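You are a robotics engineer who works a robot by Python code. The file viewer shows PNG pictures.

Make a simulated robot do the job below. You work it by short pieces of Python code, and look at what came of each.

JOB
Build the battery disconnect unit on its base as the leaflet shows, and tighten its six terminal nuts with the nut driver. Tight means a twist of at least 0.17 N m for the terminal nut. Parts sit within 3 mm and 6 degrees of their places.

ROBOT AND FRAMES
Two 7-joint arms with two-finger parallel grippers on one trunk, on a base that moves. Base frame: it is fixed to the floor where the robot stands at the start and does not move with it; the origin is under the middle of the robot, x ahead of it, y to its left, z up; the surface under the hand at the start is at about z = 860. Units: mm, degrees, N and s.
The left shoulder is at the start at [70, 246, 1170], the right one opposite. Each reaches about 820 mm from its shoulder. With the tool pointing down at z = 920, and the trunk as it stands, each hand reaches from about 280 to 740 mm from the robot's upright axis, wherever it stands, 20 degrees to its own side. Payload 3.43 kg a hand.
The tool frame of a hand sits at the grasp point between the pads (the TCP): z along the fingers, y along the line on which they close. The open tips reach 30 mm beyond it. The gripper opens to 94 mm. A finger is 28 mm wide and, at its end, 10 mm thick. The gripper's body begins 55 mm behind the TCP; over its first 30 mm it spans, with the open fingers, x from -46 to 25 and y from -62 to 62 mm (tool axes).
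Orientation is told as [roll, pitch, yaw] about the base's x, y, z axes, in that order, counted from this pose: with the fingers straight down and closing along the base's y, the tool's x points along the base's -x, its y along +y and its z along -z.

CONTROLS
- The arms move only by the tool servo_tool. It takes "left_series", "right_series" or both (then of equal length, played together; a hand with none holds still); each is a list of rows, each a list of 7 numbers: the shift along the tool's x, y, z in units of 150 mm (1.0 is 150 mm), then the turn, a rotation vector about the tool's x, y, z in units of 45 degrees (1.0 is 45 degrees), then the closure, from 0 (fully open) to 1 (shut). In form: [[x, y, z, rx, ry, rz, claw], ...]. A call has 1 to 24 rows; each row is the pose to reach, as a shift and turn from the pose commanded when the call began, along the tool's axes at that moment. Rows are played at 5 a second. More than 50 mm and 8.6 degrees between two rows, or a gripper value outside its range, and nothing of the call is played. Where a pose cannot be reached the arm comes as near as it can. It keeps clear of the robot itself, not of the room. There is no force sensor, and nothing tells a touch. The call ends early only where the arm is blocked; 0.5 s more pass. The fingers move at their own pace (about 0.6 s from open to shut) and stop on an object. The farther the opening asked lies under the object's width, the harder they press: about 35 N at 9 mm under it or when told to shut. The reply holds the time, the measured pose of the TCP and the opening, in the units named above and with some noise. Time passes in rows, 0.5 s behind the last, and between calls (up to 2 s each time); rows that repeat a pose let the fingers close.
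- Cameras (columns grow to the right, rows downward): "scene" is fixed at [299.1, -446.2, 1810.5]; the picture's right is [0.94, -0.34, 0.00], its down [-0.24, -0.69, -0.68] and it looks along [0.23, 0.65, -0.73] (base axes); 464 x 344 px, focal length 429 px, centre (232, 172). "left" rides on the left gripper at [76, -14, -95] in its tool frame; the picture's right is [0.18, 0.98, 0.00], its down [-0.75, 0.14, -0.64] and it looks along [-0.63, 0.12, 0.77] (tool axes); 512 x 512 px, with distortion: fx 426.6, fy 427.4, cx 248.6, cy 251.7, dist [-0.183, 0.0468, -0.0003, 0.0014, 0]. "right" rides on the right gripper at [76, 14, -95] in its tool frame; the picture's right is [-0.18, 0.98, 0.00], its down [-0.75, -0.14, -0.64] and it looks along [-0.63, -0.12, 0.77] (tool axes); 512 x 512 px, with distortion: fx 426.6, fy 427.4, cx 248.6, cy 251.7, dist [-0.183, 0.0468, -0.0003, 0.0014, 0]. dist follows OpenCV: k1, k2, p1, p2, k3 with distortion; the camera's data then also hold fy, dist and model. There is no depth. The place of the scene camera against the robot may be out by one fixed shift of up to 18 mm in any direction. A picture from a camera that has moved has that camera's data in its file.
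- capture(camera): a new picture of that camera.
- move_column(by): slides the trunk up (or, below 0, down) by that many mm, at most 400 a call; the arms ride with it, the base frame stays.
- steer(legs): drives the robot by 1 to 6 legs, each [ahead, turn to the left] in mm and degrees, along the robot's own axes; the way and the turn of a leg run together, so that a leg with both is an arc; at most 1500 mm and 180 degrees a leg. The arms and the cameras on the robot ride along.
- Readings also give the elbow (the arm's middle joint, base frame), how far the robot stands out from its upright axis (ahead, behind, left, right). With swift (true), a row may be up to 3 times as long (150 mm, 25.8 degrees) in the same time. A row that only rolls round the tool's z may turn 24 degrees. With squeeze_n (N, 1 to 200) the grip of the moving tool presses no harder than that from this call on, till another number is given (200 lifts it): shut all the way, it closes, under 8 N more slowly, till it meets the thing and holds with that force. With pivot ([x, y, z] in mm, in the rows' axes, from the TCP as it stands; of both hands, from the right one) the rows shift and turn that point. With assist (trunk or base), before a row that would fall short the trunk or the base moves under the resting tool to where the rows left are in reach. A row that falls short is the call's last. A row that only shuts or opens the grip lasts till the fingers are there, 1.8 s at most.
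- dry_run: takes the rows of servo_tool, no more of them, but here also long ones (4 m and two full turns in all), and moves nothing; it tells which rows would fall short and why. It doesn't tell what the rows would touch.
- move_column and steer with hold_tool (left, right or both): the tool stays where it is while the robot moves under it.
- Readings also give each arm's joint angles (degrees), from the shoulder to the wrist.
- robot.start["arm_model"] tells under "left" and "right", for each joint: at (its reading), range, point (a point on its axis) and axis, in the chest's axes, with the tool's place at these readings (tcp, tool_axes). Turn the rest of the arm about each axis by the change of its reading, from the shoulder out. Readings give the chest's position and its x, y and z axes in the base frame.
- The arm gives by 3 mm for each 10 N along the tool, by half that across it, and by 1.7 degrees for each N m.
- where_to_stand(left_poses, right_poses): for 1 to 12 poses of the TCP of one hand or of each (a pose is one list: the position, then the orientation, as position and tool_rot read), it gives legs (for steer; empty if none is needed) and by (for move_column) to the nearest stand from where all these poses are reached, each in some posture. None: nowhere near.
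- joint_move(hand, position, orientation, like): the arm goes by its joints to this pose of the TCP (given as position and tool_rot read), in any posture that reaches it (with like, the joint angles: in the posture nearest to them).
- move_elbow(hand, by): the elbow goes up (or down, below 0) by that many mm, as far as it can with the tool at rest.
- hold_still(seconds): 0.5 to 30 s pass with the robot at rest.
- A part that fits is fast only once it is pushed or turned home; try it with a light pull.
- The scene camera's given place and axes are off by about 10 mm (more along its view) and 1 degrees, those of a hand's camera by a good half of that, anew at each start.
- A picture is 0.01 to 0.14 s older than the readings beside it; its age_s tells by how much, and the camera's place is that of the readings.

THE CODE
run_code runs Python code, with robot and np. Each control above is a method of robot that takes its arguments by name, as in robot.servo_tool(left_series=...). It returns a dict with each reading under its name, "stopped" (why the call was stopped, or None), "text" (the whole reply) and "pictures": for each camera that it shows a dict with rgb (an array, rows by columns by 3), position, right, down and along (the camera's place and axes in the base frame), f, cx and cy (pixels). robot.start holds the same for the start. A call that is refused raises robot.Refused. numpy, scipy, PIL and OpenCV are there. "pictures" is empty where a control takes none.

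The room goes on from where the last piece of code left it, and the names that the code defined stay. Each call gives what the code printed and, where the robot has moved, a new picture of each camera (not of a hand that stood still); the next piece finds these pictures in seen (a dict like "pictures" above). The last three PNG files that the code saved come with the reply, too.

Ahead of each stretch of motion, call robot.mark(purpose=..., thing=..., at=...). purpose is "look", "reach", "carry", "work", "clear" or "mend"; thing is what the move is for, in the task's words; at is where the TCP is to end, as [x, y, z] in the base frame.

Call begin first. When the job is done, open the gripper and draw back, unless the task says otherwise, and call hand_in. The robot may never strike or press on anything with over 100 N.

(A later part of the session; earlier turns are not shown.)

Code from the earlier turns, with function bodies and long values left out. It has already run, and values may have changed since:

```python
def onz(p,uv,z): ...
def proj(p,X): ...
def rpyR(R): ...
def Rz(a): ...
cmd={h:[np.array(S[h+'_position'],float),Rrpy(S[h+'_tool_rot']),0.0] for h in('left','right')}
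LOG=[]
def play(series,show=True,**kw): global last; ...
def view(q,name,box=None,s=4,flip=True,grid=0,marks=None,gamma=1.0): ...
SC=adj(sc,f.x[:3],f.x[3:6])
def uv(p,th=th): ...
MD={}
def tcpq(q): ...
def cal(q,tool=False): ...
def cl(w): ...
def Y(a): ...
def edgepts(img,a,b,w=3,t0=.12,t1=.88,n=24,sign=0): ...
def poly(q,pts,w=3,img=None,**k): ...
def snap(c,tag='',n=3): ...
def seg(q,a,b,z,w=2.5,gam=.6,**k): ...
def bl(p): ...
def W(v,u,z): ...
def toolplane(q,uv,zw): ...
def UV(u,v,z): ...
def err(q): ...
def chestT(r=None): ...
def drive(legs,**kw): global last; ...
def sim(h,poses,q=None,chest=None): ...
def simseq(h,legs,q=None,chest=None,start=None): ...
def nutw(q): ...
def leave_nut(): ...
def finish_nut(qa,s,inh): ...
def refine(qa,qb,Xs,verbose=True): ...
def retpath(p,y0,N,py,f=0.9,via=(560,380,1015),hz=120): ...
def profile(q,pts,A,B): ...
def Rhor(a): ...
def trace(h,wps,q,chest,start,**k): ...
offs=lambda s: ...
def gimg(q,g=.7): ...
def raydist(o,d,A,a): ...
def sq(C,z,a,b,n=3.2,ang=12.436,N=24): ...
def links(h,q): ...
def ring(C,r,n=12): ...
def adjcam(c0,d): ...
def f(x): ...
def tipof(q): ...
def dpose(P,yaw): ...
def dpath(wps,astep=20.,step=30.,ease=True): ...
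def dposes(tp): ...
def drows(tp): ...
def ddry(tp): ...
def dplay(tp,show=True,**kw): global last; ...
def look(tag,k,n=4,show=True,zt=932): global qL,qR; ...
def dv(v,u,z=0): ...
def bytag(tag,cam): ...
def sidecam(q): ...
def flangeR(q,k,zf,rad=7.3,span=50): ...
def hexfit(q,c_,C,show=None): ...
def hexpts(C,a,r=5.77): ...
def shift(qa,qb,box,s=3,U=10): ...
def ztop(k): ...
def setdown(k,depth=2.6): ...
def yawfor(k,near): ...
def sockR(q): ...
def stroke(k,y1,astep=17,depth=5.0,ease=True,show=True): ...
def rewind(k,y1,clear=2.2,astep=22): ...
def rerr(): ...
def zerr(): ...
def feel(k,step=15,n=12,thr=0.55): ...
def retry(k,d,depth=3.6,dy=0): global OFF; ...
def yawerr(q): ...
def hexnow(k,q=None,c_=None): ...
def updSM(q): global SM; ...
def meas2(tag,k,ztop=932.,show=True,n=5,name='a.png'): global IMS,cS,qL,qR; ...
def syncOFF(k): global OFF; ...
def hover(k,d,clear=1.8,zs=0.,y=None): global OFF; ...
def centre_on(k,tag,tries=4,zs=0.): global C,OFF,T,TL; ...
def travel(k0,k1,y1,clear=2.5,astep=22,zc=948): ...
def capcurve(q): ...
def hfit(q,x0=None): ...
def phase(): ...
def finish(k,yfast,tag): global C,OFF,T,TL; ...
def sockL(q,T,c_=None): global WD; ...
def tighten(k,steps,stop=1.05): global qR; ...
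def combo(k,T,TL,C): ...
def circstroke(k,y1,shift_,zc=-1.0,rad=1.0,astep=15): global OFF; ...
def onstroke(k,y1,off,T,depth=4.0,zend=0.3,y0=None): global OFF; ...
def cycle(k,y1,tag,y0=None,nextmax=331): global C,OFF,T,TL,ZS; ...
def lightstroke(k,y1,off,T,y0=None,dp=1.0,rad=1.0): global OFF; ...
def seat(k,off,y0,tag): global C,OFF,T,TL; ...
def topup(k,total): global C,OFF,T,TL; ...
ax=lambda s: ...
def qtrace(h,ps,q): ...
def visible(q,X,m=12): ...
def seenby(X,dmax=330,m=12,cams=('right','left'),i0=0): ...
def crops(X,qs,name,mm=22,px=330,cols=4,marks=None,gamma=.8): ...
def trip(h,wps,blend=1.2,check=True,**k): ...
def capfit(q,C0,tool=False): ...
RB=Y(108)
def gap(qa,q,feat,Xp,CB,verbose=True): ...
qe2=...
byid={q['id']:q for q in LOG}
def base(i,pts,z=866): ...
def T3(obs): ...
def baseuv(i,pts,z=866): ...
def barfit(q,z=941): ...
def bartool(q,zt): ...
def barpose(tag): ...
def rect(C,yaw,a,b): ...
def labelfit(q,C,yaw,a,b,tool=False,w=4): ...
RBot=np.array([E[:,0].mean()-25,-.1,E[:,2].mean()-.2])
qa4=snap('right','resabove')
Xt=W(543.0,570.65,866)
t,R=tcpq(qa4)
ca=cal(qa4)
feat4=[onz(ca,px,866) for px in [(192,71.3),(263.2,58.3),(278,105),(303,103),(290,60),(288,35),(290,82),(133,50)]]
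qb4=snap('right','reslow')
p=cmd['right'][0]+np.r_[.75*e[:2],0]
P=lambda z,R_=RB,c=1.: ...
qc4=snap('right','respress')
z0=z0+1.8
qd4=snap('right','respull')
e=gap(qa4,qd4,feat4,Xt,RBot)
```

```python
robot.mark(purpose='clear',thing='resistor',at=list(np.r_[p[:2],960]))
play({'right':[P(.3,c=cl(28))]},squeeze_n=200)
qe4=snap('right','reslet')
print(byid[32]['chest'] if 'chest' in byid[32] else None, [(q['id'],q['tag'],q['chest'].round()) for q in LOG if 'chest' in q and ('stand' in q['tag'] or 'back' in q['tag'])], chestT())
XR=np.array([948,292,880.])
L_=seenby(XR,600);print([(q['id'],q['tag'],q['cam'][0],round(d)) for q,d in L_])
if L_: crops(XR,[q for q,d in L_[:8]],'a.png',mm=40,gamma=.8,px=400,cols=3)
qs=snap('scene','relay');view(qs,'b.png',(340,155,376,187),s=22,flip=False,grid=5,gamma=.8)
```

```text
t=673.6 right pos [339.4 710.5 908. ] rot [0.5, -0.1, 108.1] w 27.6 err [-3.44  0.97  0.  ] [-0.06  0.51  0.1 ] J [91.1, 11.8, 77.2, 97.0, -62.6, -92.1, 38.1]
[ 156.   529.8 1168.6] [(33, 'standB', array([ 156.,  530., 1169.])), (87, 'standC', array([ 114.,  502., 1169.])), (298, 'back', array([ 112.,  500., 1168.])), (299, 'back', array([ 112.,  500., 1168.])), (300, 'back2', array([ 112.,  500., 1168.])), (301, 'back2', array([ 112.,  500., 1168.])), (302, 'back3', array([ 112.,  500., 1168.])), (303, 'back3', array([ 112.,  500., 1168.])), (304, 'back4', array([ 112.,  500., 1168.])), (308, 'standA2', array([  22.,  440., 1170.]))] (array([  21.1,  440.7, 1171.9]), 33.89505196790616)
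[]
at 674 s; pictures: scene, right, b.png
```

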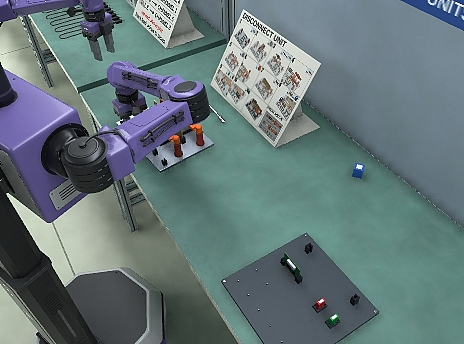

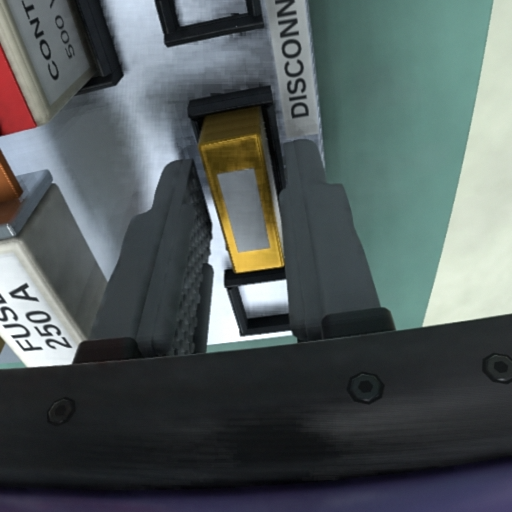

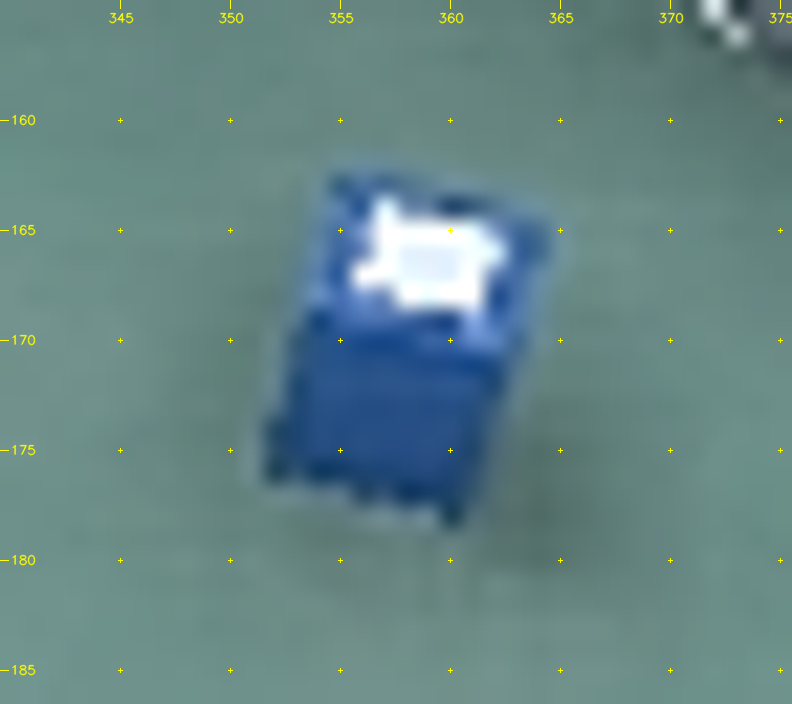

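```python
b_=onz(SC,np.array([(351,176.3),(360.3,178.6)]),860);print(b_,np.linalg.norm(b_[1]-b_[0]),np.degrees(np.arctan2(*(b_[1]-b_[0])[[1,0]])))
for z in (888,892,896,900):
    X=onz(SC,np.array([(354.3,161.8),(364.6,164.2),(362.7,170.6),(353,168.3)]),z);print(z,X[:,:2].round(1).tolist(),X.mean(0).round(1))
print('check on the resistor',onz(SC,(250.3,173),885),'relay label',onz(SC,(359,166.2),896))
print(labelfit(qe4,W(543,570.65,892),108,30,10.8),labelfit(qe4,W(543,570.65,894),108,30,10.8))
```

```text
[[928.33 290.22 860.  ]
 [949.83 272.01 860.  ]] 28.173922693991074 -40.267607825829245
888 [[950.8, 319.1], [974.8, 299.1], [954.9, 277.4], [932.6, 295.9]] [953.3 297.9 888. ]
892 [[948.0, 315.8], [971.9, 295.9], [952.1, 274.3], [929.9, 292.7]] [950.5 294.7 892. ]
896 [[945.2, 312.5], [968.9, 292.7], [949.2, 271.2], [927.2, 289.6]] [947.6 291.5 896. ]
900 [[942.4, 309.2], [966.0, 289.5], [946.4, 268.1], [924.4, 286.4]] [944.8 288.3 900. ]
check on the resistor [635.02 387.75 885.  ] relay label [948.64 291.11 896.  ]
(array([339.2 , 711.42, 892.  ]), 108.41025382889832, 31.050044520216826, 10.974164173274842) (array([339.71, 710.13, 894.  ]), 105.29798107193791, 30.457049472178053, 11.489113874628936)
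at 674 s; pictures: none, as the robot has not moved
```

```python
print(rpyR(byid[35]['R']),byid[35]['J'] if 'J' in byid[35] else '',MD['right']['lim'].T)
RL=np.array([948,292,896.]);FL_=W(542.3,634.2,866)
c0,h0=chestT();p=cmd['right'][0].copy()
FRD=np.array([638,-59,893.]);FGR=np.array([647,-104,893.]);PC=UV(-85,607,915)
for D in (90,110,130,150,165):
    print('drive',D);sh=Rz(h0)@[D,0,0];ch=(c0+sh,h0)
    q_=simseq('right',[('up',[(p+[0,0,60],RB,.6),(W(560,420,1010),Y(85),.6),(np.array([640,330,1000.]),Y(60),.6)])]) if D==90 else q1_
    q1_=q_
    simseq('right',[('relay',[(RL+[-20,0,70],Y(49.8),.5),(RL+[0,0,15],Y(49.8),.5)]),
       ('place',[(RL+[-10,0,70],Y(49.8),1.),(W(640,330,1010),Y(70),1.),(W(545,560,1000),Y(100),1.),(FL_+[0,0,90],RB,1.),(FL_+[0,0,51],RB,1.)]),
       ('red',[(FL_+[0,0,100],RB,.6),(W(545,400,990),RB,.6),(FRD+[0,0,70],Y(102.4),.6),(FRD+[0,0,17],Y(102.4),.6)]),
       ('redplace',[(FRD+[0,0,70],Y(102.4),1.),(W(545,330,990),RB,1.),(W(542,513,960),RB,1.),(W(542,513,910),RB,1.)]),
       ('green',[(W(542,513,970),RB,.6),(W(545,330,990),RB,.6),(FGR+[0,0,70],Y(102.4),.6),(FGR+[0,0,17],Y(102.4),.6)]),
       ('pcb',[(PC+[0,0,70],Y(102.4),.6),(PC+[0,0,20],Y(102.4),.6)]),
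       ('pcbplace',[(PC+[0,0,80],Y(102.4),1.),(W(542,415,1000),RB,1.),(W(542,415,935),RB,1.)])],q=q_,chest=ch,start=[np.array([640,330,1000.])+sh,Y(60),.6])
```

```text
[ -3.1   0.  102.3] [110.7  39.2  15.9  51.1 -14.2 -68.3 -64.5] [[ -66.  -23. -147.    2. -164. -164. -172.]
 [ 170.  147.  147.  144.  164.  164.  172.]]
drive 90
   up 15 J [ 110.   84.   72.  105.  -52. -111.   31.] elbow [ 425.   72. 1184.] min z 1183 margin 19 (J4) perr 0
   relay 8 J [ 85.  45.  72.  16. -44. -91. -19.] elbow [ 580.  298. 1144.] min z 1144 margin 14 (J4) perr 19
   place 23 J [ 98.  -1.  74.  99. -59. -87.  49.] elbow [ 512.  512. 1202.] min z 1154 margin 7 (J4) perr 16
   red 25 J [ 133.  130.   73.   78.  -76. -126.  -75.] elbow [ 329.   63. 1052.] min z 1052 margin 1 (J4) perr 42
   redplace 22 J [ 96.  22.  72. 125. -68. -88.  54.] elbow [ 568.  412. 1194.] min z 1060 margin 1 (J4) perr 43
   green 24 J [ 128.  123.   73.   63.  -76. -117.  -87.] elbow [ 352.   55. 1083.] min z 1083 margin 1 (J4) perr 46
   pcb 7 J [ 117.  136.   75.  106.  -65. -123.  -55.] elbow [ 278.   49. 1081.] min z 1081 margin 11 (J2) perr 0
   pcbplace 18 J [  83.   47.   85.  143.  -67. -106.   55.] elbow [ 578.  287. 1144.] min z 1091 margin 0 (J4) perr 39
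drive 110
   relay 8 J [ 86.  47.  71.  18. -42. -93. -18.] elbow [ 595.  299. 1146.] min z 1146 margin 16 (J4) perr 11
   place 23 J [ 97.  -1.  75. 102. -61. -88.  53.] elbow [ 529.  524. 1198.] min z 1162 margin 3 (J4) perr 9
   red 25 J [ 115.  130.   76.   79.  -70. -112.  -81.] elbow [ 322.   56. 1097.] min z 1097 margin 0 (J4) perr 56
   redplace 22 J [  39.   19.  113.  128.  -56. -164.   89.] elbow [500. 386. 959.] min z 959 margin 0 (J3) perr 115
   green 24 J [ 108.  123.   75.   64.  -66. -105.  -92.] elbow [ 351.   53. 1123.] min z 980 margin 0 (J2) perr 54
   pcb 7 J [  99.  137.   80.  107.  -63. -107.  -63.] elbow [ 276.   49. 1138.] min z 1125 margin 10 (J2) perr 0
   pcbplace 18 J [  37.   37.  121.  144.  -45. -164.   88.] elbow [527. 298. 985.] min z 985 margin 0 (J3) perr 119
drive 130
   relay 8 J [ 85.  47.  74.  16. -42. -97. -18.] elbow [ 611.  308. 1144.] min z 1144 margin 14 (J4) perr 2
   place 23 J [ 94.  -1.  77. 105. -62. -91.  58.] elbow [ 546.  536. 1187.] min z 1157 margin 0 (J4) perr 2
   red 25 J [ -33.  128.  101.   79. -163.   58.   -9.] elbow [ 535.  192. 1298.] min z 1121 margin 0 (J5) perr 218
   redplace 22 J [ 168.  147.   97.  131. -164. -129.  172.] elbow [383. 167. 951.] min z 951 margin 0 (J2) perr 803
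   green 24 J [ 168.  147.   91.   84. -164.  -81.  172.] elbow [385. 169. 951.] min z 931 margin 0 (J2) perr 789
   pcb 7 J [ 168.  147.   83.  106. -164. -130.  172.] elbow [388. 171. 950.] min z 950 margin 0 (J2) perr 342
   pcbplace 18 J [ 168.  147.   -6.  144. -164. -120.  172.] elbow [391. 205. 927.] min z 927 margin 0 (J2) perr 414
drive 150
   relay 8 J [ 89.  57.  72.  33. -46. -94. -13.] elbow [ 618.  270. 1158.] min z 1158 margin 31 (J4) perr 0
   place 23 J [104.  -4.  71. 108. -59. -80.  57.] elbow [ 546.  556. 1231.] min z 1169 margin 0 (J4) perr 13
   red 25 J [  25.   39.  -87.   80. -146. -153. -110.] elbow [527. 236. 985.] min z 915 margin 0 (J1) perr 577
   redplace 22 J [ 170.  -23.   77.  144. -164.   -1. -172.] elbow [ 306.  503. 1422.] min z 979 margin 0 (J1) perr 302
   green 24 J [ -66.   87.  147.  144.  164.  146. -172.] elbow [ 487.  109. 1137.] min z 1137 margin 0 (J1) perr 720
   pcb 7 J [ -66.   87.  147.  144.  164.  146. -172.] elbow [ 487.  109. 1137.] min z 1137 margin 0 (J1) perr 547
   pcbplace 18 J [ 170.  147. -147.  144.  164.  164. -172.] elbow [365. 201. 929.] min z 929 margin 0 (J1) perr 405
drive 165
   relay 8 J [ 91.  63.  70.  42. -48. -93. -10.] elbow [ 621.  252. 1165.] min z 1165 margin 40 (J4) perr 0
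   place 23 J [114.  -9.  67. 109. -55. -69.  53.] elbow [ 532.  572. 1275.] min z 1165 margin 1 (J4) perr 21
   red 25 J [ 135.   53.  -82.   80. -148.   64.  -23.] elbow [ 583.  222. 1276.] min z 1140 margin 0 (J1) perr 193
   redplace 22 J [ 161.  -21.   52.  135. -164.   17.  170.] elbow [ 370.  530. 1413.] min z 1285 margin 0 (J1) perr 146
   green 24 J [ 132.   62.  -83.   64. -151.   72.  -23.] elbow [ 574.  191. 1243.] min z 1243 margin 0 (J2) perr 135
   pcb 7 J [ 136.   32.  -81.  109. -139.   57.  -28.] elbow [ 589.  310. 1333.] min z 1258 margin 14 (J5) perr 0
   pcbplace 18 J [ 170.  -19.   45.  144. -164.   27.  132.] elbow [ 345.  499. 1431.] min z 1341 margin 0 (J1) perr 248
at 674 s; pictures: none, as the robot has not moved
```

```python
D=150;hd=Rz(h0)@[1,0,0];RT=Y(49.8)
pre=RL+[0,0,80]-(D+22)*hd;print(pre)
wps=[(p+[0,0,50],RB,cl(28),22),(W(556,500,1003),Y(100),cl(40)),(W(680,290,1003),Y(72),cl(48)),(pre,RT,cl(50))]
ps=trip('right',wps,blend=.9)
for x in ps: print(np.round(bl(x[0]),1),x[0][2].round(),end='; ')
q_,_=sim('right',ps);ch=(c0+D*hd,h0)
q_=simseq('right',[('relay',[(RL+[0,0,58],RT,.5),(RL+[0,0,14],RT,.5)]),('lift',[(RL+[0,0,60]-10*hd,RT,1.)])],q=q_,chest=ch,start=[pre+D*hd,RT,.5])
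q_=simseq('right',[('place',[(W(680,300,1020),Y(72),1.),(W(556,520,1020),Y(100),1.),(FL_+[0,0,110],RB,1.),(FL_+[0,0,50],RB,1.)])],q=q_,start=[RL+[0,0,60]-(10+D)*hd,RT,1.])
```

```text
[805.23 196.08 976.  ]
21 J [  98.   67.   74.   48.  -50. -104.   -3.] elbow [ 474.  141. 1184.] min z 1178 margin 28 (J4) perr 0 | every row is in reach
[545.3 568.9] 919.0; [545.4 568.6] 940.0; [547.  557.8] 961.0; [551.2 531.2] 983.0; [560.9 497.4] 998.0; [577.8 463. ] 1003.0; [598.3 428.4] 1003.0; [618.7 393.7] 1003.0; [639.2 359.1] 1003.0; [659.7 324.4] 1003.0; [678.8 289.2] 1002.0; [695.5 252.7] 1000.0; [710.9 215.7] 997.0; [726.3 178.6] 994.0; [741.7 141.5] 992.0; [757.1 104.5] 989.0; [772.5  67.4] 986.0; [787.9  30.3] 983.0; [803.3  -6.7] 980.0; [818.7 -43.8] 977.0; [826.4 -62.3] 976.0;    relay 3 J [ 87.  57.  75.  33. -48. -95. -12.] elbow [ 618.  270. 1156.] min z 1156 margin 31 (J4) perr 0
   lift 2 J [  95.   63.   74.   42.  -49. -101.   -6.] elbow [ 608.  243. 1177.] min z 1167 margin 37 (J4) perr 0
   place 21 J [ 91.  -1.  78.  82. -59. -94.  36.] elbow [ 438.  464. 1172.] min z 1172 margin 22 (J2) perr 0
at 674 s; pictures: scene
```

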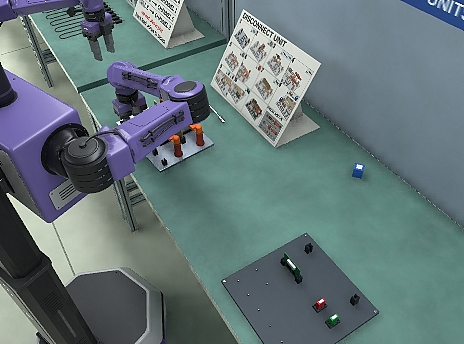

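```python
robot.mark(purpose='reach',thing='relay',at=[RL[0],RL[1],910])
play({'right':ps})
drive([[D,0]])
qh=snap('right','relayhover')
view(qh,'a.png',s=2,flip=False,marks=proj(cal(qh),rect(RL,49.8,28,28)),gamma=.8)
```

```text
t=678.6 right pos [802.4 195.1 971.2] rot [0.4, 0.1, 49.8] w 50.0 err [-2.83 -0.98 -4.8 ] [ 0.18  0.37 -0.  ] J [99.1, 67.3, 72.3, 49.1, -48.7, -103.3, -2.7]
None t 680.7 robot [145.0, 522.0, 34.1] chest [145.8, 522.9, 1171.5] 33.85 [('left', array([ 429.7, 1009.3, 1077.9]), array([-0.95, -1.65, -2.1 ])), ('right', array([926.1, 278.3, 972. ]), array([-3.27, -0.75, -4.  ]))]
at 681 s; pictures: scene, right, left, a.png
```

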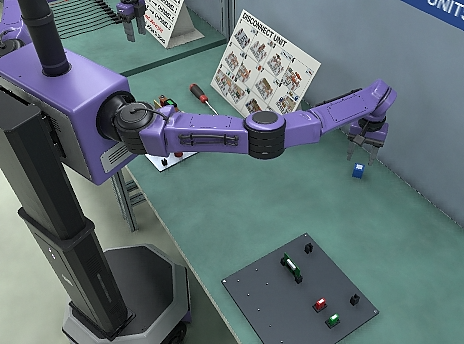

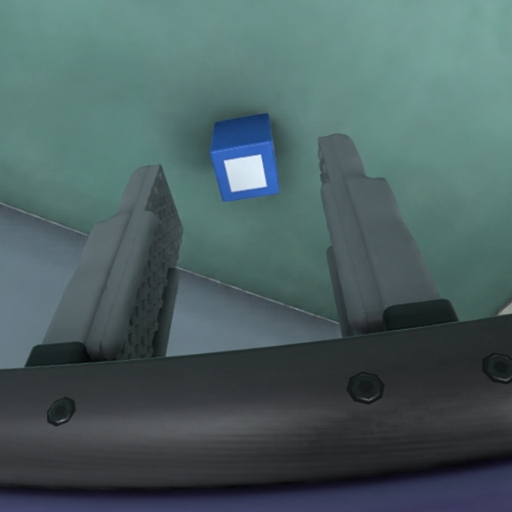

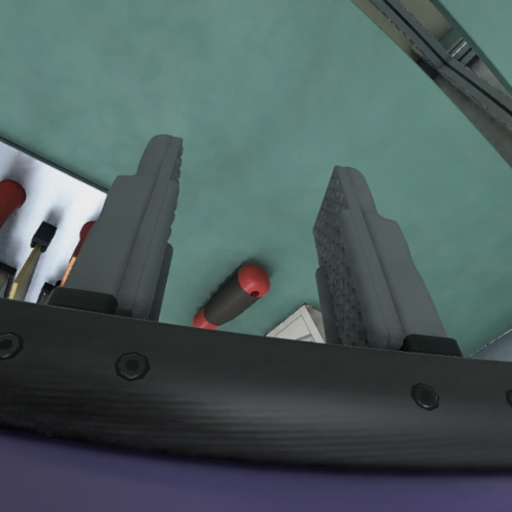

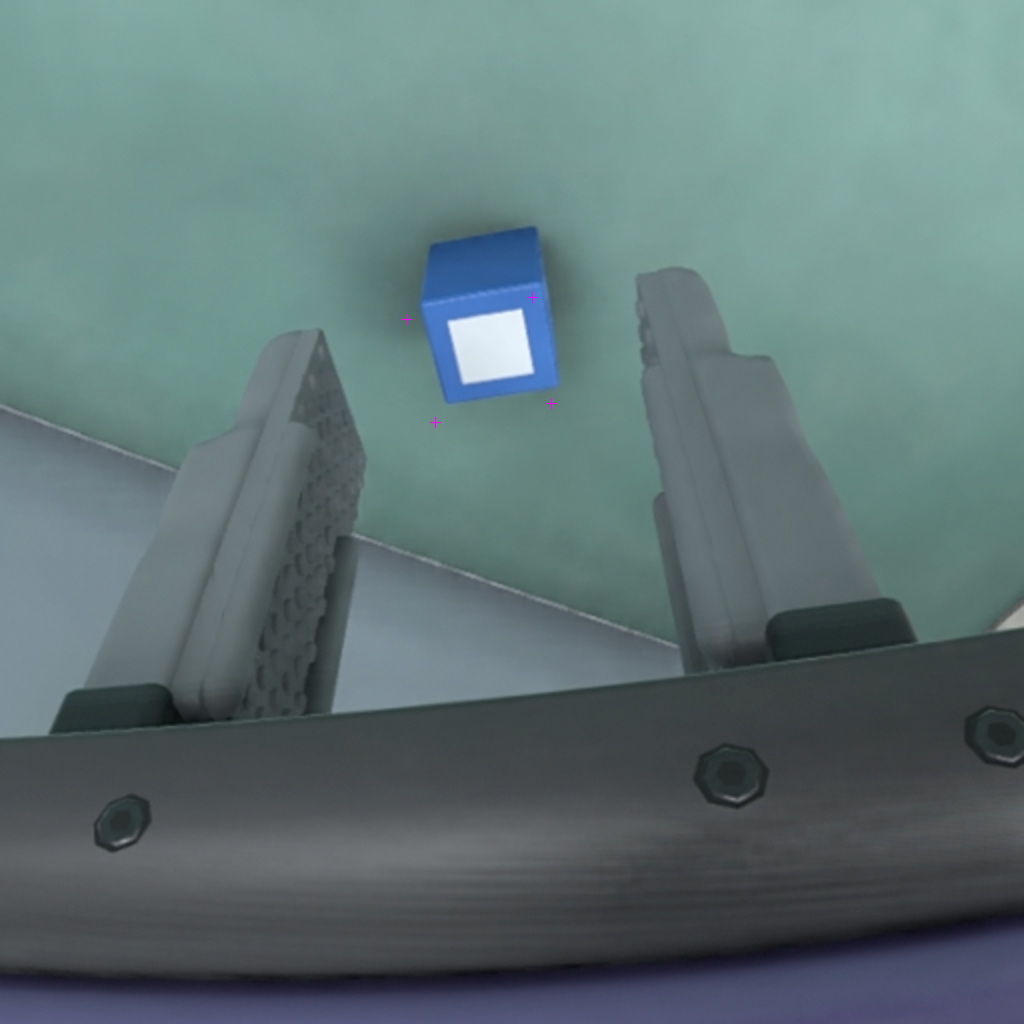

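```python
ca=cal(qh)
c,a_=seg(qh,(215,122),(268,113.3),860,w=2.5,gam=.8);print('bottom edge',c,a_)
LP=poly(qh,[(223.5,159.8),(261,154),(266.8,186),(231,191.7)],w=2.5,img=qh['rgb'].min(2).astype(float))
TP=poly(qh,[(210.5,151.5),(272,141),(279,192.5),(223,201.5)],w=2.5)
for z in (888,890,892,894,896):
    X=onz(ca,LP,z);T_=onz(ca,TP,z);n_=Rz(a_+90)@[1,0,0]
    print(z,X.mean(0).round(1),[np.linalg.norm(X[i]-X[i-1]).round(1) for i in range(4)],[np.linalg.norm(T_[i]-T_[i-1]).round(1) for i in range(4)],'centre from bottom edge',((X.mean(0)[:2]-c)@n_[:2]).round(2),np.degrees(np.arctan2(*((X[2]-X[1])+(X[3]-X[0]))[[1,0]])).round(1),np.degrees(np.arctan2(*((T_[1]-T_[0])+(T_[2]-T_[3]))[[1,0]])).round(1))
print('wall',[uv(x) for x in onz(ca,np.array([(5,204),(180,268),(335,322)]),860)])
```

```text
bottom edge [935.47 281.92] 139.7022732780774
888 [947.1 294.1 888. ] [17.5, 17.4, 17.5, 17.5] [28.0, 29.3, 28.3, 28.3] centre from bottom edge -16.8 49.4 140.1
890 [946.2 293.4 890. ] [17.3, 17.2, 17.3, 17.3] [27.7, 29.0, 27.9, 27.9] centre from bottom edge -15.69 49.4 140.1
892 [945.3 292.7 892. ] [17.1, 17.0, 17.1, 17.1] [27.3, 28.7, 27.6, 27.6] centre from bottom edge -14.58 49.4 140.1
894 [944.4 292.  894. ] [16.9, 16.8, 16.9, 16.9] [27.0, 28.3, 27.3, 27.3] centre from bottom edge -13.47 49.4 140.1
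896 [943.5 291.3 896. ] [16.7, 16.6, 16.7, 16.7] [26.7, 28.0, 27.0, 27.0] centre from bottom edge -12.36 49.4 140.1
wall [array([ -33.14, 1084.46]), array([  83.03, 1083.94]), array([ 203.89, 1083.26])]
at 681 s; pictures: none, as the robot has not moved
```

```python
RL=np.array([944.8,292.3,893]);t,R=tcpq(qh);print(err(qh),rpyR(R))
RT=Y(49.85)
tg=np.r_[RL[:2],905.5]-err(qh);tg[:2]-=(R[:,2]*20)[:2];tg[2]-=.5
ps=trip('right',[(np.r_[tg[:2],945],RT,cl(48),20),(np.r_[tg[:2],925],RT,cl(44),16),(tg,RT,cl(40),12)],blend=.6)
play({'right':ps})
qo=snap('right','relayopen');t,R=tcpq(qo)
lf=labelfit(qo,RL,49.8,16.9,16.9,w=5);print(lf,'in tool',(lf[0]-t)@R,t)
view(qo,'a.png',(130,80,370,300),s=4,flip=False,gamma=.8)
```

```text
[-2.22 -0.74 -4.22] [ 0.27 -0.03 49.64]
6 J [ 88.  58.  73.  34. -47. -94. -12.] elbow [ 617.  267. 1157.] min z 1157 margin 32 (J4) perr 0 | every row is in reach
t=682.6 right pos [944.7 291.9 905.3] rot [0.1, 0.1, 49.7] w 40.2 err [-2.38 -1.07 -3.92] [-0.01  0.14 -0.15] J [88.8, 57.9, 70.7, 35.3, -45.6, -93.3, -12.2]
(array([944.86, 292.05, 893.  ]), 49.51478912334511, 16.942004257472238, 16.875860903302716) in tool [ 0.37  0.35 12.63] [945.41 292.12 905.63]
at 683 s; pictures: scene, right, a.png
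```

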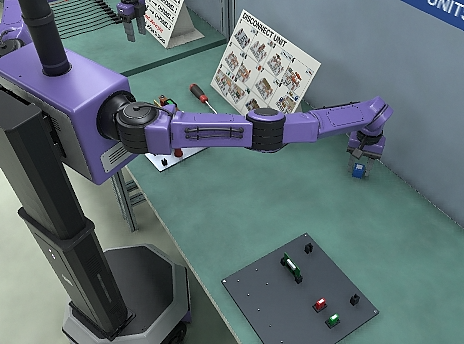

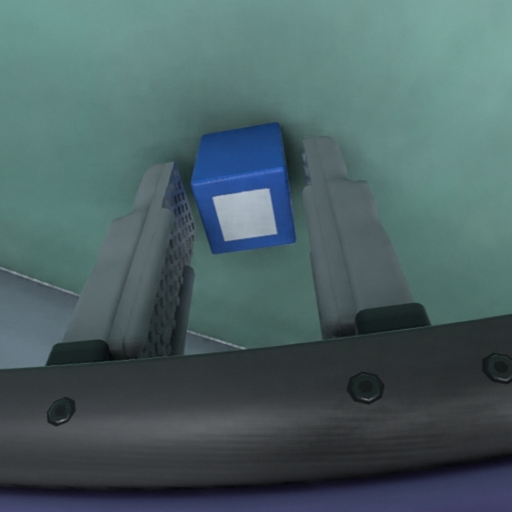

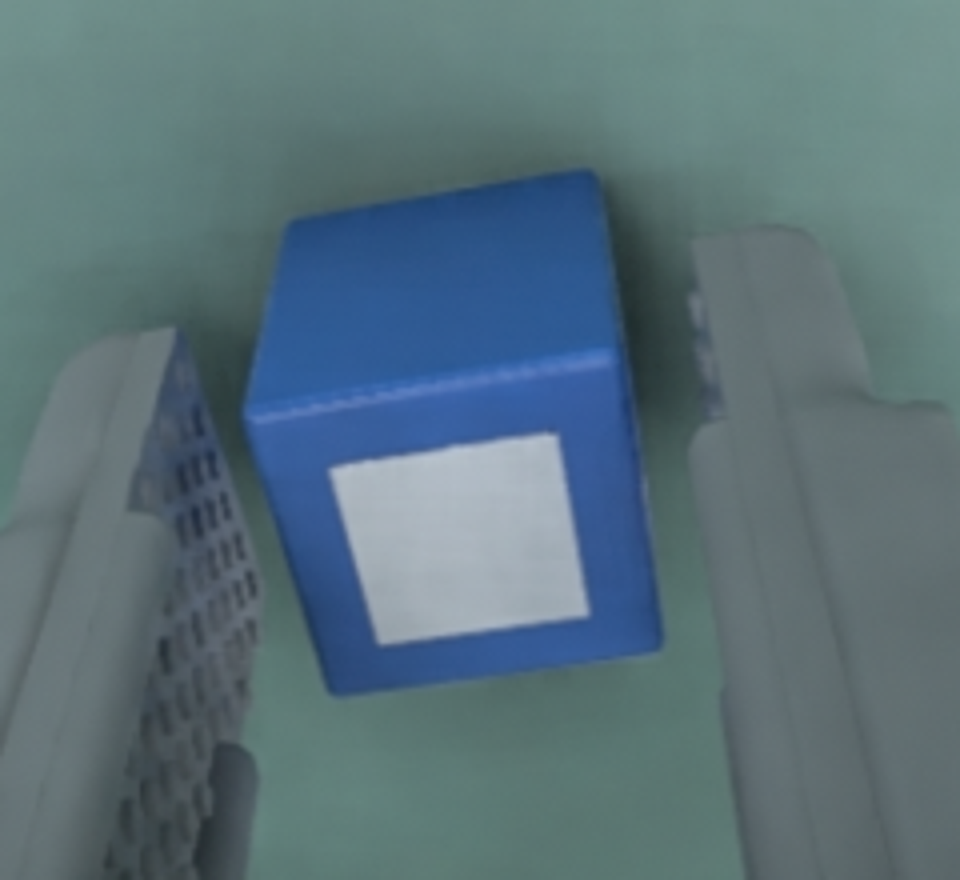

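```python
play({'right':[(cmd['right'][0],RT,1.)]})
qg=snap('right','relaygrip')
LT=labelfit(qg,np.array([.4,0,12.63]),0,16.9,16.9,tool=True,w=4);print(LT)
E=np.array([toolplane(qg,px,860) for px in edgepts(255*(qg['rgb']/255.)**.7,(203,135),(277,122.5))]);print(E.mean(0),np.polyfit(E[:,1],E[:,0],1))
RBot=np.array([LT[0][0],LT[0][1],E[:,2].mean()]);print(RBot)
p=cmd['right'][0].copy()
robot.mark(purpose='carry',thing='relay',at=[FL_[0],FL_[1],911])
play({'right':trip('right',[(p+[0,0,25],RT,1.,18),(p+[0,0,60]-20*hd,RT,1.,25)],blend=.6)})
drive([[-D,0]])
hov=np.r_[W(543,634.2,0)[:2]+[3,-1.2]-(RB@RBot)[:2],934]
ps=trip('right',[(W(690,290,1020),Y(72),1.),(W(560,530,1020),Y(100),1.),(hov+dv(0,-12,60),RB,1.),(hov+[0,0,25],RB,1.,25),(hov,RB,1.,20)],blend=.9)
for x in ps: print(np.round(bl(x[0]),1),x[0][2].round(),end='; ')
```

```text
t=683.2 right pos [944.8 291.7 905.3] rot [0.1, 0.0, 49.6] w 26.9 err [-2.28 -1.27 -3.92] [ 0.06  0.08 -0.25] J [88.7, 57.8, 70.7, 35.1, -45.6, -93.3, -12.2]
(array([ 0.19, -0.08, 12.63]), -0.20163466360550744, 16.975519248705293, 16.888562626037878)
[14.29  0.67 45.53] [ 0.01 14.29]
[ 0.19 -0.08 45.53]
5 J [ 100.   66.   70.   49.  -48. -102.   -3.] elbow [ 601.  225. 1185.] min z 1162 margin 34 (J4) perr 0 | every row is in reach
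t=684.7 right pos [928.2 283.1 963.2] rot [0.1, 0.0, 49.6] w 26.9 err [-2.28  1.28 -6.02] [ 0.06  0.08 -0.25] J [100.2, 66.3, 68.4, 48.7, -47.6, -100.8, -3.6]
None t 686.8 robot [20.7, 440.0, 33.9] chest [21.7, 441.6, 1170.6] 33.98 [('left', array([ 305.4,  926.8, 1078.1]), array([ 0.53, -2.22, -1.9 ])), ('right', array([805.4, 201.4, 963.3]), array([-0.98,  0.36, -5.92]))]
22 J [ 96.  -0.  76.  83. -55. -92.  35.] elbow [ 439.  463. 1195.] min z 1189 margin 23 (J2) perr 0 | every row is in reach
[821.5 -39.1] 972.0; [806.4  -1.4] 977.0; [791.4  36.3] 983.0; [776.3  74. ] 988.0; [761.2 111.8] 994.0; [746.1 149.5] 999.0; [731.1 187.2] 1005.0; [716.  224.9] 1011.0; [700.8 262.6] 1016.0; [684.  299.7] 1019.0; [665.1 336. ] 1020.0; [645.6 372. ] 1020.0; [626.  408.1] 1020.0; [606.5 444.1] 1020.0; [587.  480.2] 1020.0; [568.8 516.5] 1019.0; [556.7 554.1] 1013.0; [550.  592.2] 1002.0; [546.2 618.6] 986.0; [545.4 629.3] 965.0; [545.4 632.3] 944.0; [545.4 632.3] 934.0;
at 687 s; pictures: scene, right, left
```

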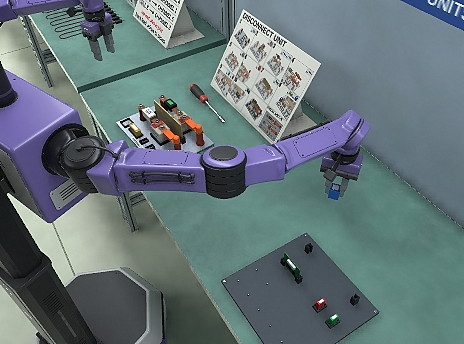

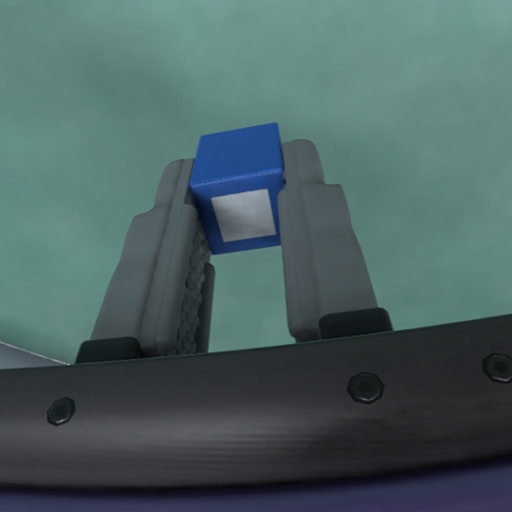

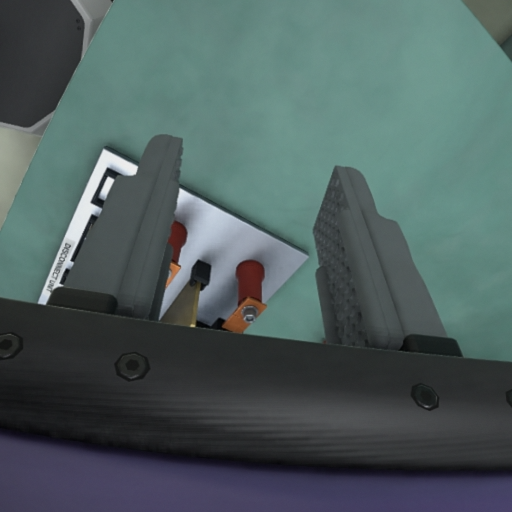

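```python
play({'right':ps})
qa5=snap('right','relayabove');t,R=tcpq(qa5);X=t+R@RBot;print(bl(X),X[2],rpyR(R))
view(qa5,'a.png',(170,60,310,200),s=7,flip=False,grid=10,marks=proj(cal(qa5),rect(W(543,634.2,866),108,36.5,36.5)),gamma=.5)
```

```text
t=691.6 right pos [323.4 772.4 930.4] rot [0.3, 0.0, 108.0] w 26.9 err [ 0.09  2.49 -3.6 ] [-0.09  0.29  0.  ] J [96.1, -1.1, 75.2, 81.8, -54.4, -90.9, 33.9]
[545.7  633.08] 885.0464084905169 [  0.28   0.05 107.97]
at 692 s; pictures: scene, right, a.png
```

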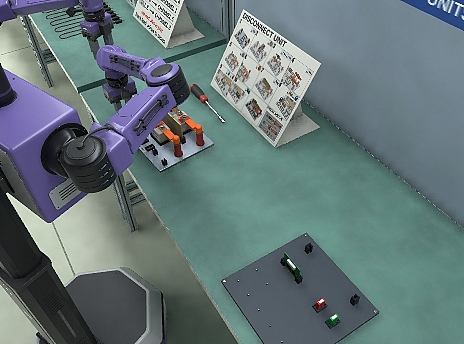

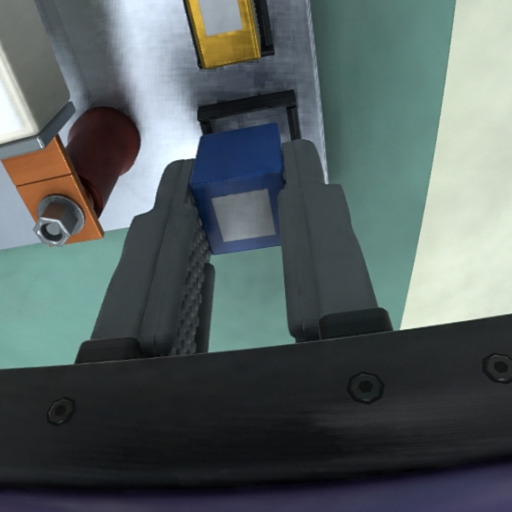

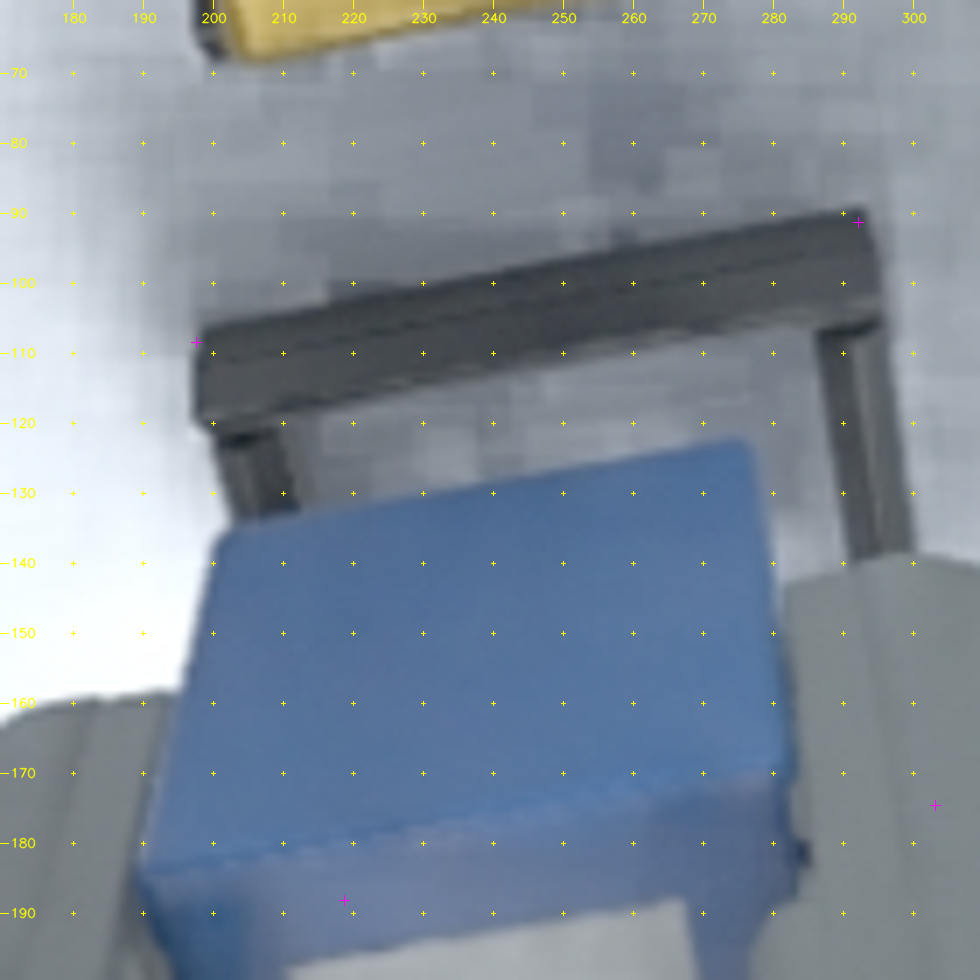

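```python
ca=cal(qa5);cs=onz(ca,np.array([(198.3,106.6),(293,89)]),866);print([bl(x) for x in cs])
m=bl(cs.mean(0));Xt=W(m[0],m[1]+18.25,866);e=Xt-(t+R@RBot);print(bl(e),e[2])
feat5=[onz(ca,px,z) for px,z in [((198.3,106.6),866),((293,89),866),((261,57),892),((206,68),892),((244,29),892),((207,37),892),((273,53),874),((103,237),920),((53,229),928)]]
p=cmd['right'][0]+np.r_[.85*e[:2],0]
play({'right':[(p+[0,0,-z],RB,1.) for z in (2,6,8.5)]})
qb5=snap('right','relaylow');e=gap(qa5,qb5,feat5,Xt,RBot)
view(qb5,'a.png',(170,60,310,200),s=6,flip=False,gamma=.5)
```

```text
[array([560.79, 615.31]), array([524.32, 615.14])]
[-3.15  0.39] -19.04640849051691
t=692.8 right pos [320.4 770.6 921. ] rot [0.4, 0.2, 108.1] w 26.9 err [-0.25  1.2  -4.5 ] [-0.31  0.32  0.1 ] J [94.8, -1.5, 75.2, 81.6, -55.5, -90.9, 34.4]
  tracked 9 of 9 shift [0.17 0.22] 0.56 res [1.  0.1 0.9 1.6 0.7 0.3 0.8 0.8 0.5]
target minus part [0.09 0.33] height of part above target 10.62 err [-0.02  0.88] -3.35
at 693 s; pictures: scene, right, a.png
```

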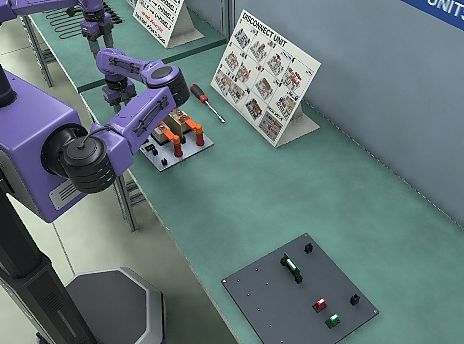

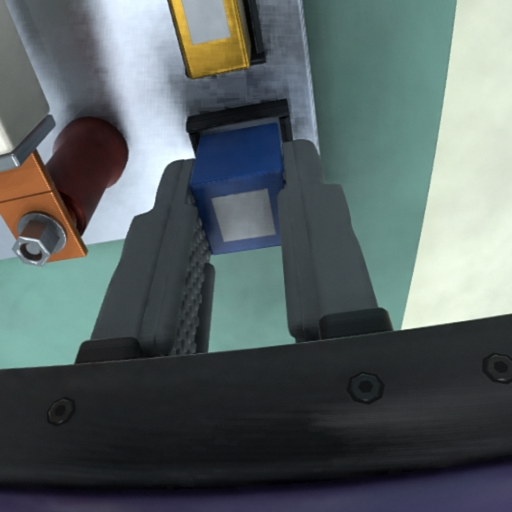

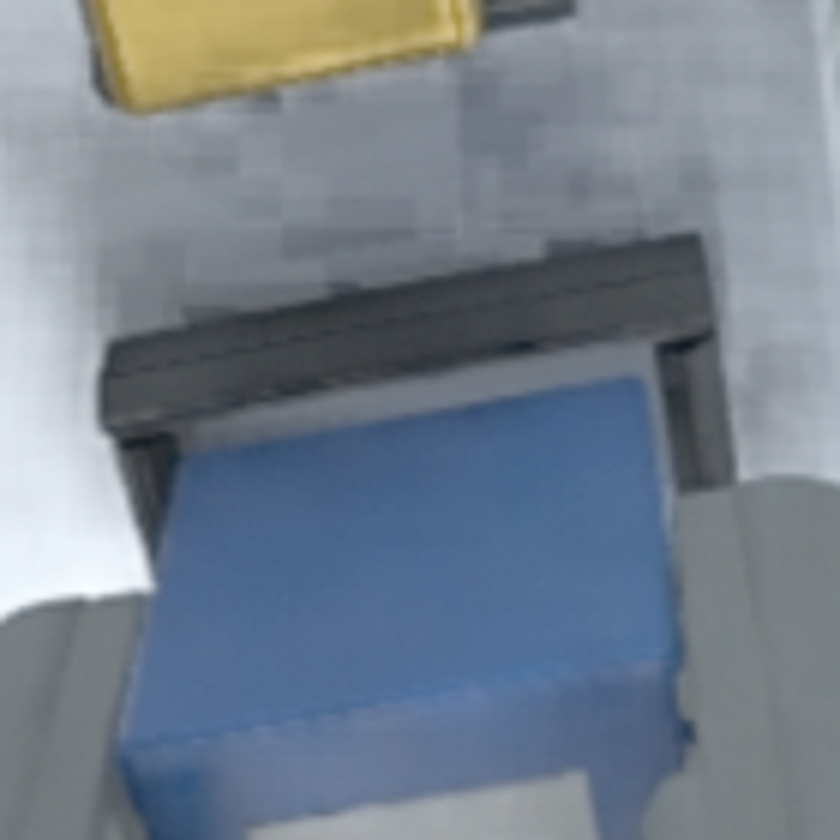

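```python
robot.mark(purpose='work',thing='relay',at=[Xt[0],Xt[1],911])
p=cmd['right'][0]+np.r_[.7*e[:2],0];z0=p[2]+e[2]
play({'right':[P(z) for z in (8,4.5,1,-3,-6,-7.5)]})
qc5=snap('right','relaypress');e=gap(qa5,qc5,feat5,Xt,RBot)
view(qc5,'a.png',(170,70,310,260),s=5,flip=False,gamma=.5)
```

```text
t=694.3 right pos [320.1 769.9 913.6] rot [0.0, 0.0, 107.9] w 26.9 err [-0.54  0.26  6.22] [ 0.   0.  -0.1] J [94.2, -1.8, 74.2, 81.2, -56.8, -89.3, 33.9]
  tracked 7 of 8 shift [ 0.63 -0.59] -0.29 res [2.  0.7 0.7 0.4 0.1 1.3 0.5]
target minus part [0.23 0.58] height of part above target 2.24 err [-0.53  0.2 ] 6.39
at 694 s; pictures: scene, right, a.png
```

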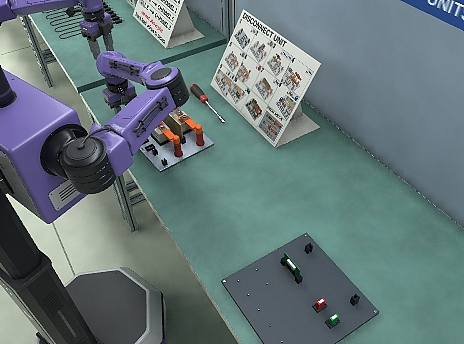

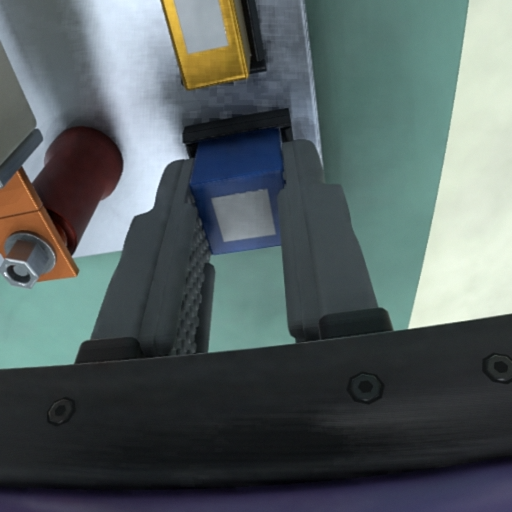

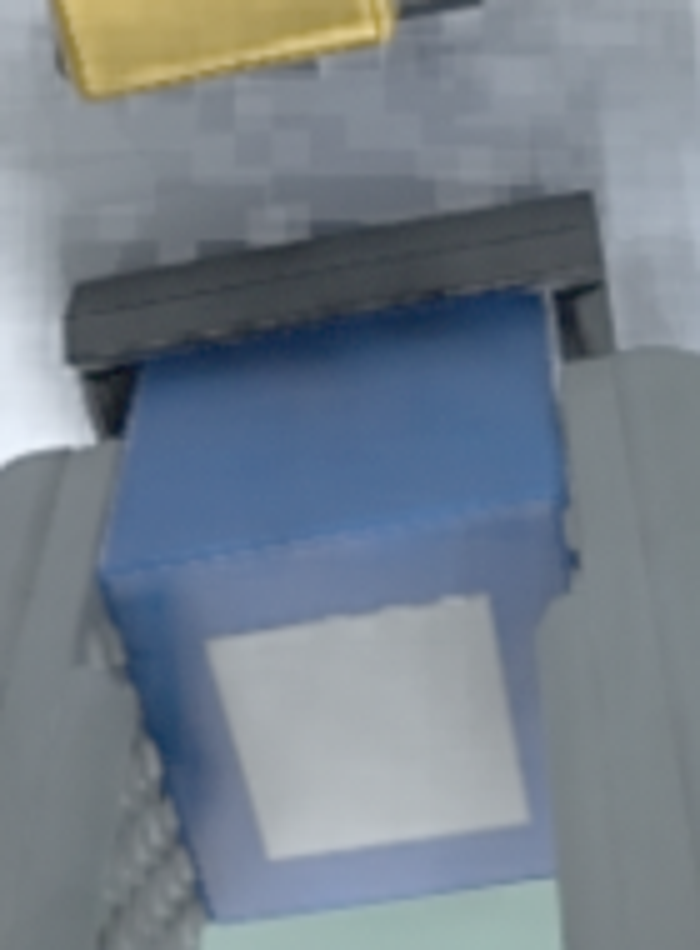

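```python
play({'right':[P(z) for z in (-10,-12.5)]})
qc5b=snap('right','relaypress2');e=gap(qa5,qc5b,feat5,Xt,RBot)
print(labelfit(qc5,np.array([.2,0,12.63]),0,16.9,16.9,tool=True,w=3),labelfit(qc5b,np.array([.2,0,12.63]),0,16.9,16.9,tool=True,w=3))
for q in (qc5,qc5b):
    E=edgepts(gimg(q,.5),(186,127),(287,108.5),w=2.5);print(np.polyval(np.polyfit(E[:,0],E[:,1],1),240))
view(qc5b,'a.png',(170,70,310,260),s=5,flip=False,gamma=.5)
```

```text
t=694.9 right pos [320.  769.9 913.5] rot [-0.1, -0.1, 107.9] w 26.9 err [-0.64  0.26 11.12] [ 0.13 -0.06 -0.1 ] J [94.2, -1.9, 74.1, 81.0, -56.9, -89.1, 33.8]
  tracked 7 of 8 shift [ 0.3  -0.88] -0.22 res [1.8 1.  0.6 0.8 0.5 1.1 1. ]
target minus part [0.24 0.62] height of part above target 2.18 err [-0.63  0.09] 11.33
(array([ 0.12, -0.09, 12.63]), -0.23361568673479477, 16.747559815547692, 16.668507041398613) (array([ 0.14, -0.1 , 12.63]), -0.1735507918121547, 16.770809462106907, 16.663802809286164)
115.54150060778427
115.76685958214236
at 695 s; pictures: scene, a.png
```

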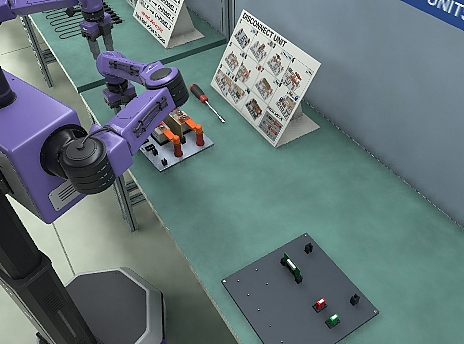

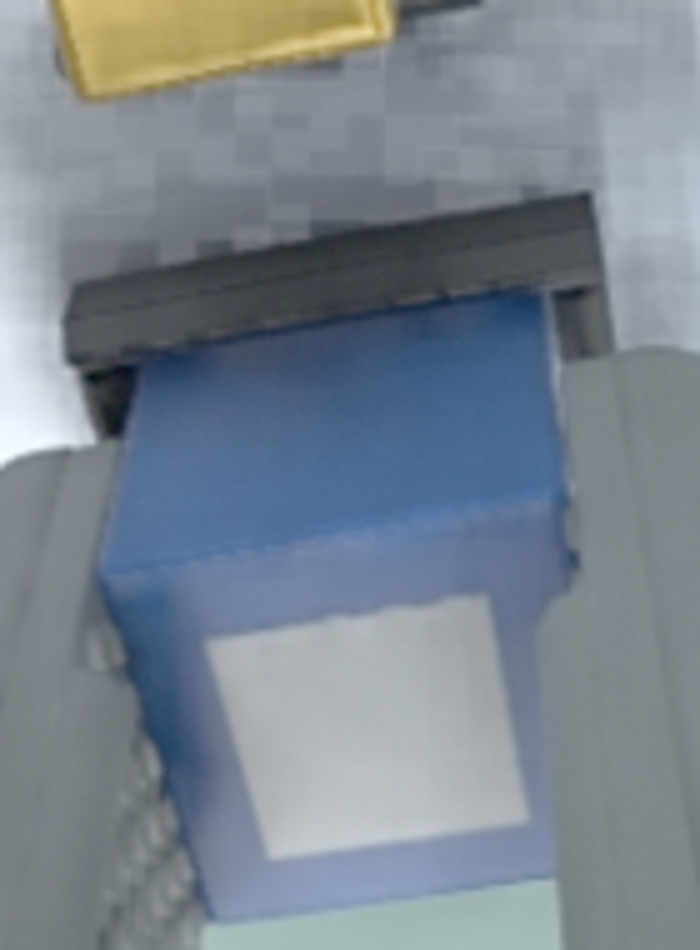

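```python
z0=z0+2.2
play({'right':[P(-7),P(-2),P(0)]})
play({'right':[P(z) for z in (0,1.5,3,4.5)]},squeeze_n=4)
qd5=snap('right','relaypull');e=gap(qa5,qd5,feat5,Xt,RBot)
print(labelfit(qd5,np.array([.2,0,12.63]),0,16.9,16.9,tool=True,w=3))
view(qd5,'a.png',(170,70,310,260),s=5,flip=False,gamma=.5)
```

```text
t=695.7 right pos [320.1 770.1 913.7] rot [0.1, 0.1, 107.9] w 26.9 err [-0.54  0.46 -3.38] [-0.13  0.06 -0.1 ] J [93.0, -1.5, 75.1, 81.4, -57.8, -90.4, 34.6]
t=696.8 right pos [320.6 771.3 913.6] rot [0.2, 0.5, 108.0] w 27.5 err [-0.04  1.66 -7.98] [-0.54  0.04 -0.  ] J [93.2, -1.7, 75.0, 81.1, -57.2, -90.6, 34.5]
  tracked 8 of 8 shift [-0.47 -0.61] 0.03 res [2.9 1.3 2.  1.1 0.7 0.3 0.4 0.5]
target minus part [0.08 0.48] height of part above target 2.52 err [-0.18  0.68] -7.53
(array([ 0.18, -0.07, 12.63]), -0.22637003629206326, 16.745307445513888, 16.669229904066324)
at 697 s; pictures: scene, left, a.png
```

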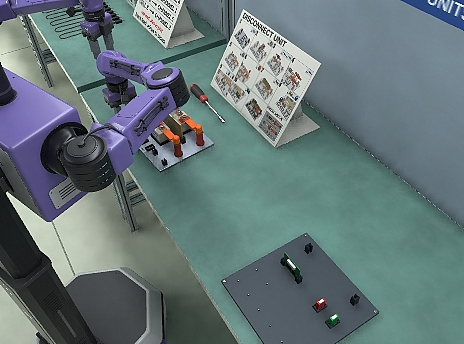

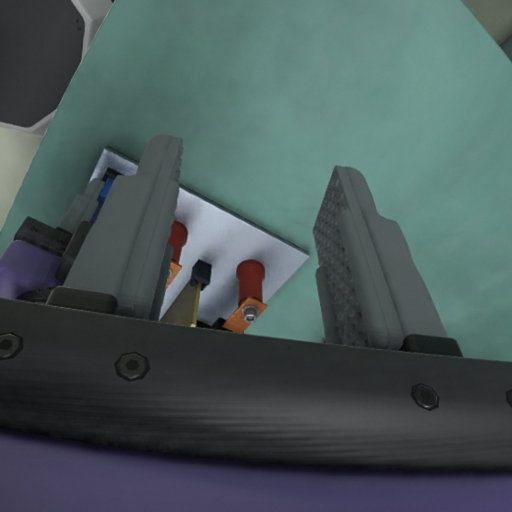

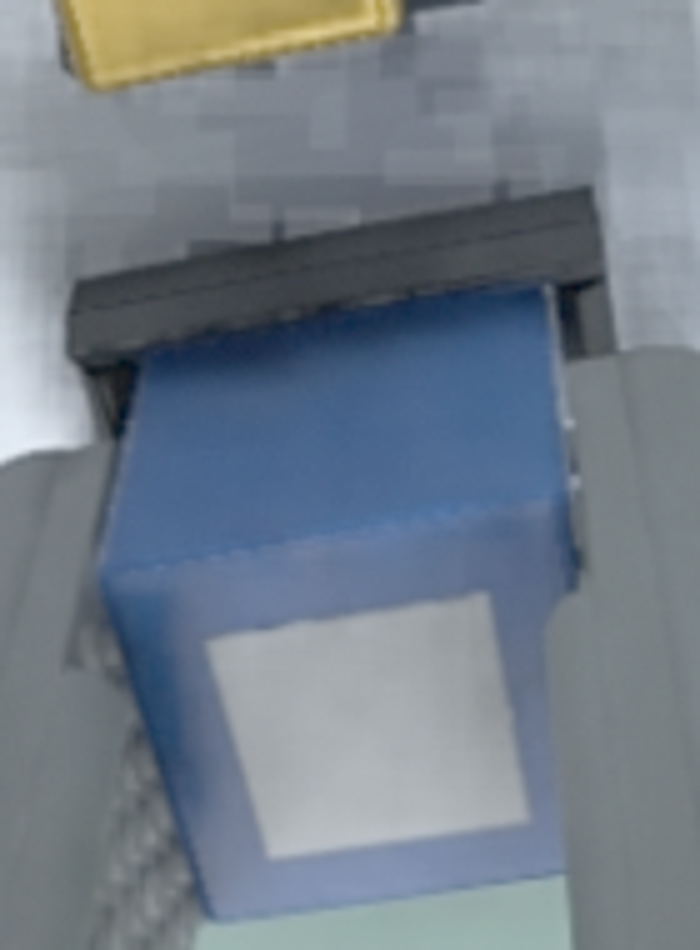

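```python
robot.mark(purpose='clear',thing='relay',at=list(np.r_[p[:2],965]))
play({'right':[P(.3,c=cl(37))]},squeeze_n=200)
qe5=snap('right','relaylet')
for X in (FRD-[0,0,8],FGR-[0,0,8]):
    L_=seenby(X,450,m=6);print([(q['id'],q['tag'],q['cam'][0],round(d)) for q,d in L_])
L_=seenby(FRD-[0,0,8],450,m=6);crops(FRD-[0,0,8],[q for q,d in L_[:8]],'a.png',mm=30,gamma=.7)
L_=seenby(FGR-[0,0,8],450,m=6)
if L_: crops(FGR-[0,0,8],[q for q,d in L_[:8]],'b.png',mm=30,gamma=.7)
view(qe2,'c.png',(340,40,430,320),s=4.5,flip=False,grid=10,gamma=.5)
```

```text
t=697.6 right pos [320.1 770.8 914.6] rot [0.0, 0.1, 107.9] w 36.5 err [-0.54  1.16 -2.78] [-0.1  -0.03 -0.1 ] J [93.2, -1.8, 74.9, 81.1, -57.8, -90.1, 34.5]
[(64, 'n6open', 'r', 128), (318, 'cap2hover', 'r', 188), (52, 'tray', 'r', 316)]
[]
at 698 s; pictures: scene, right, a.png, c.png
```

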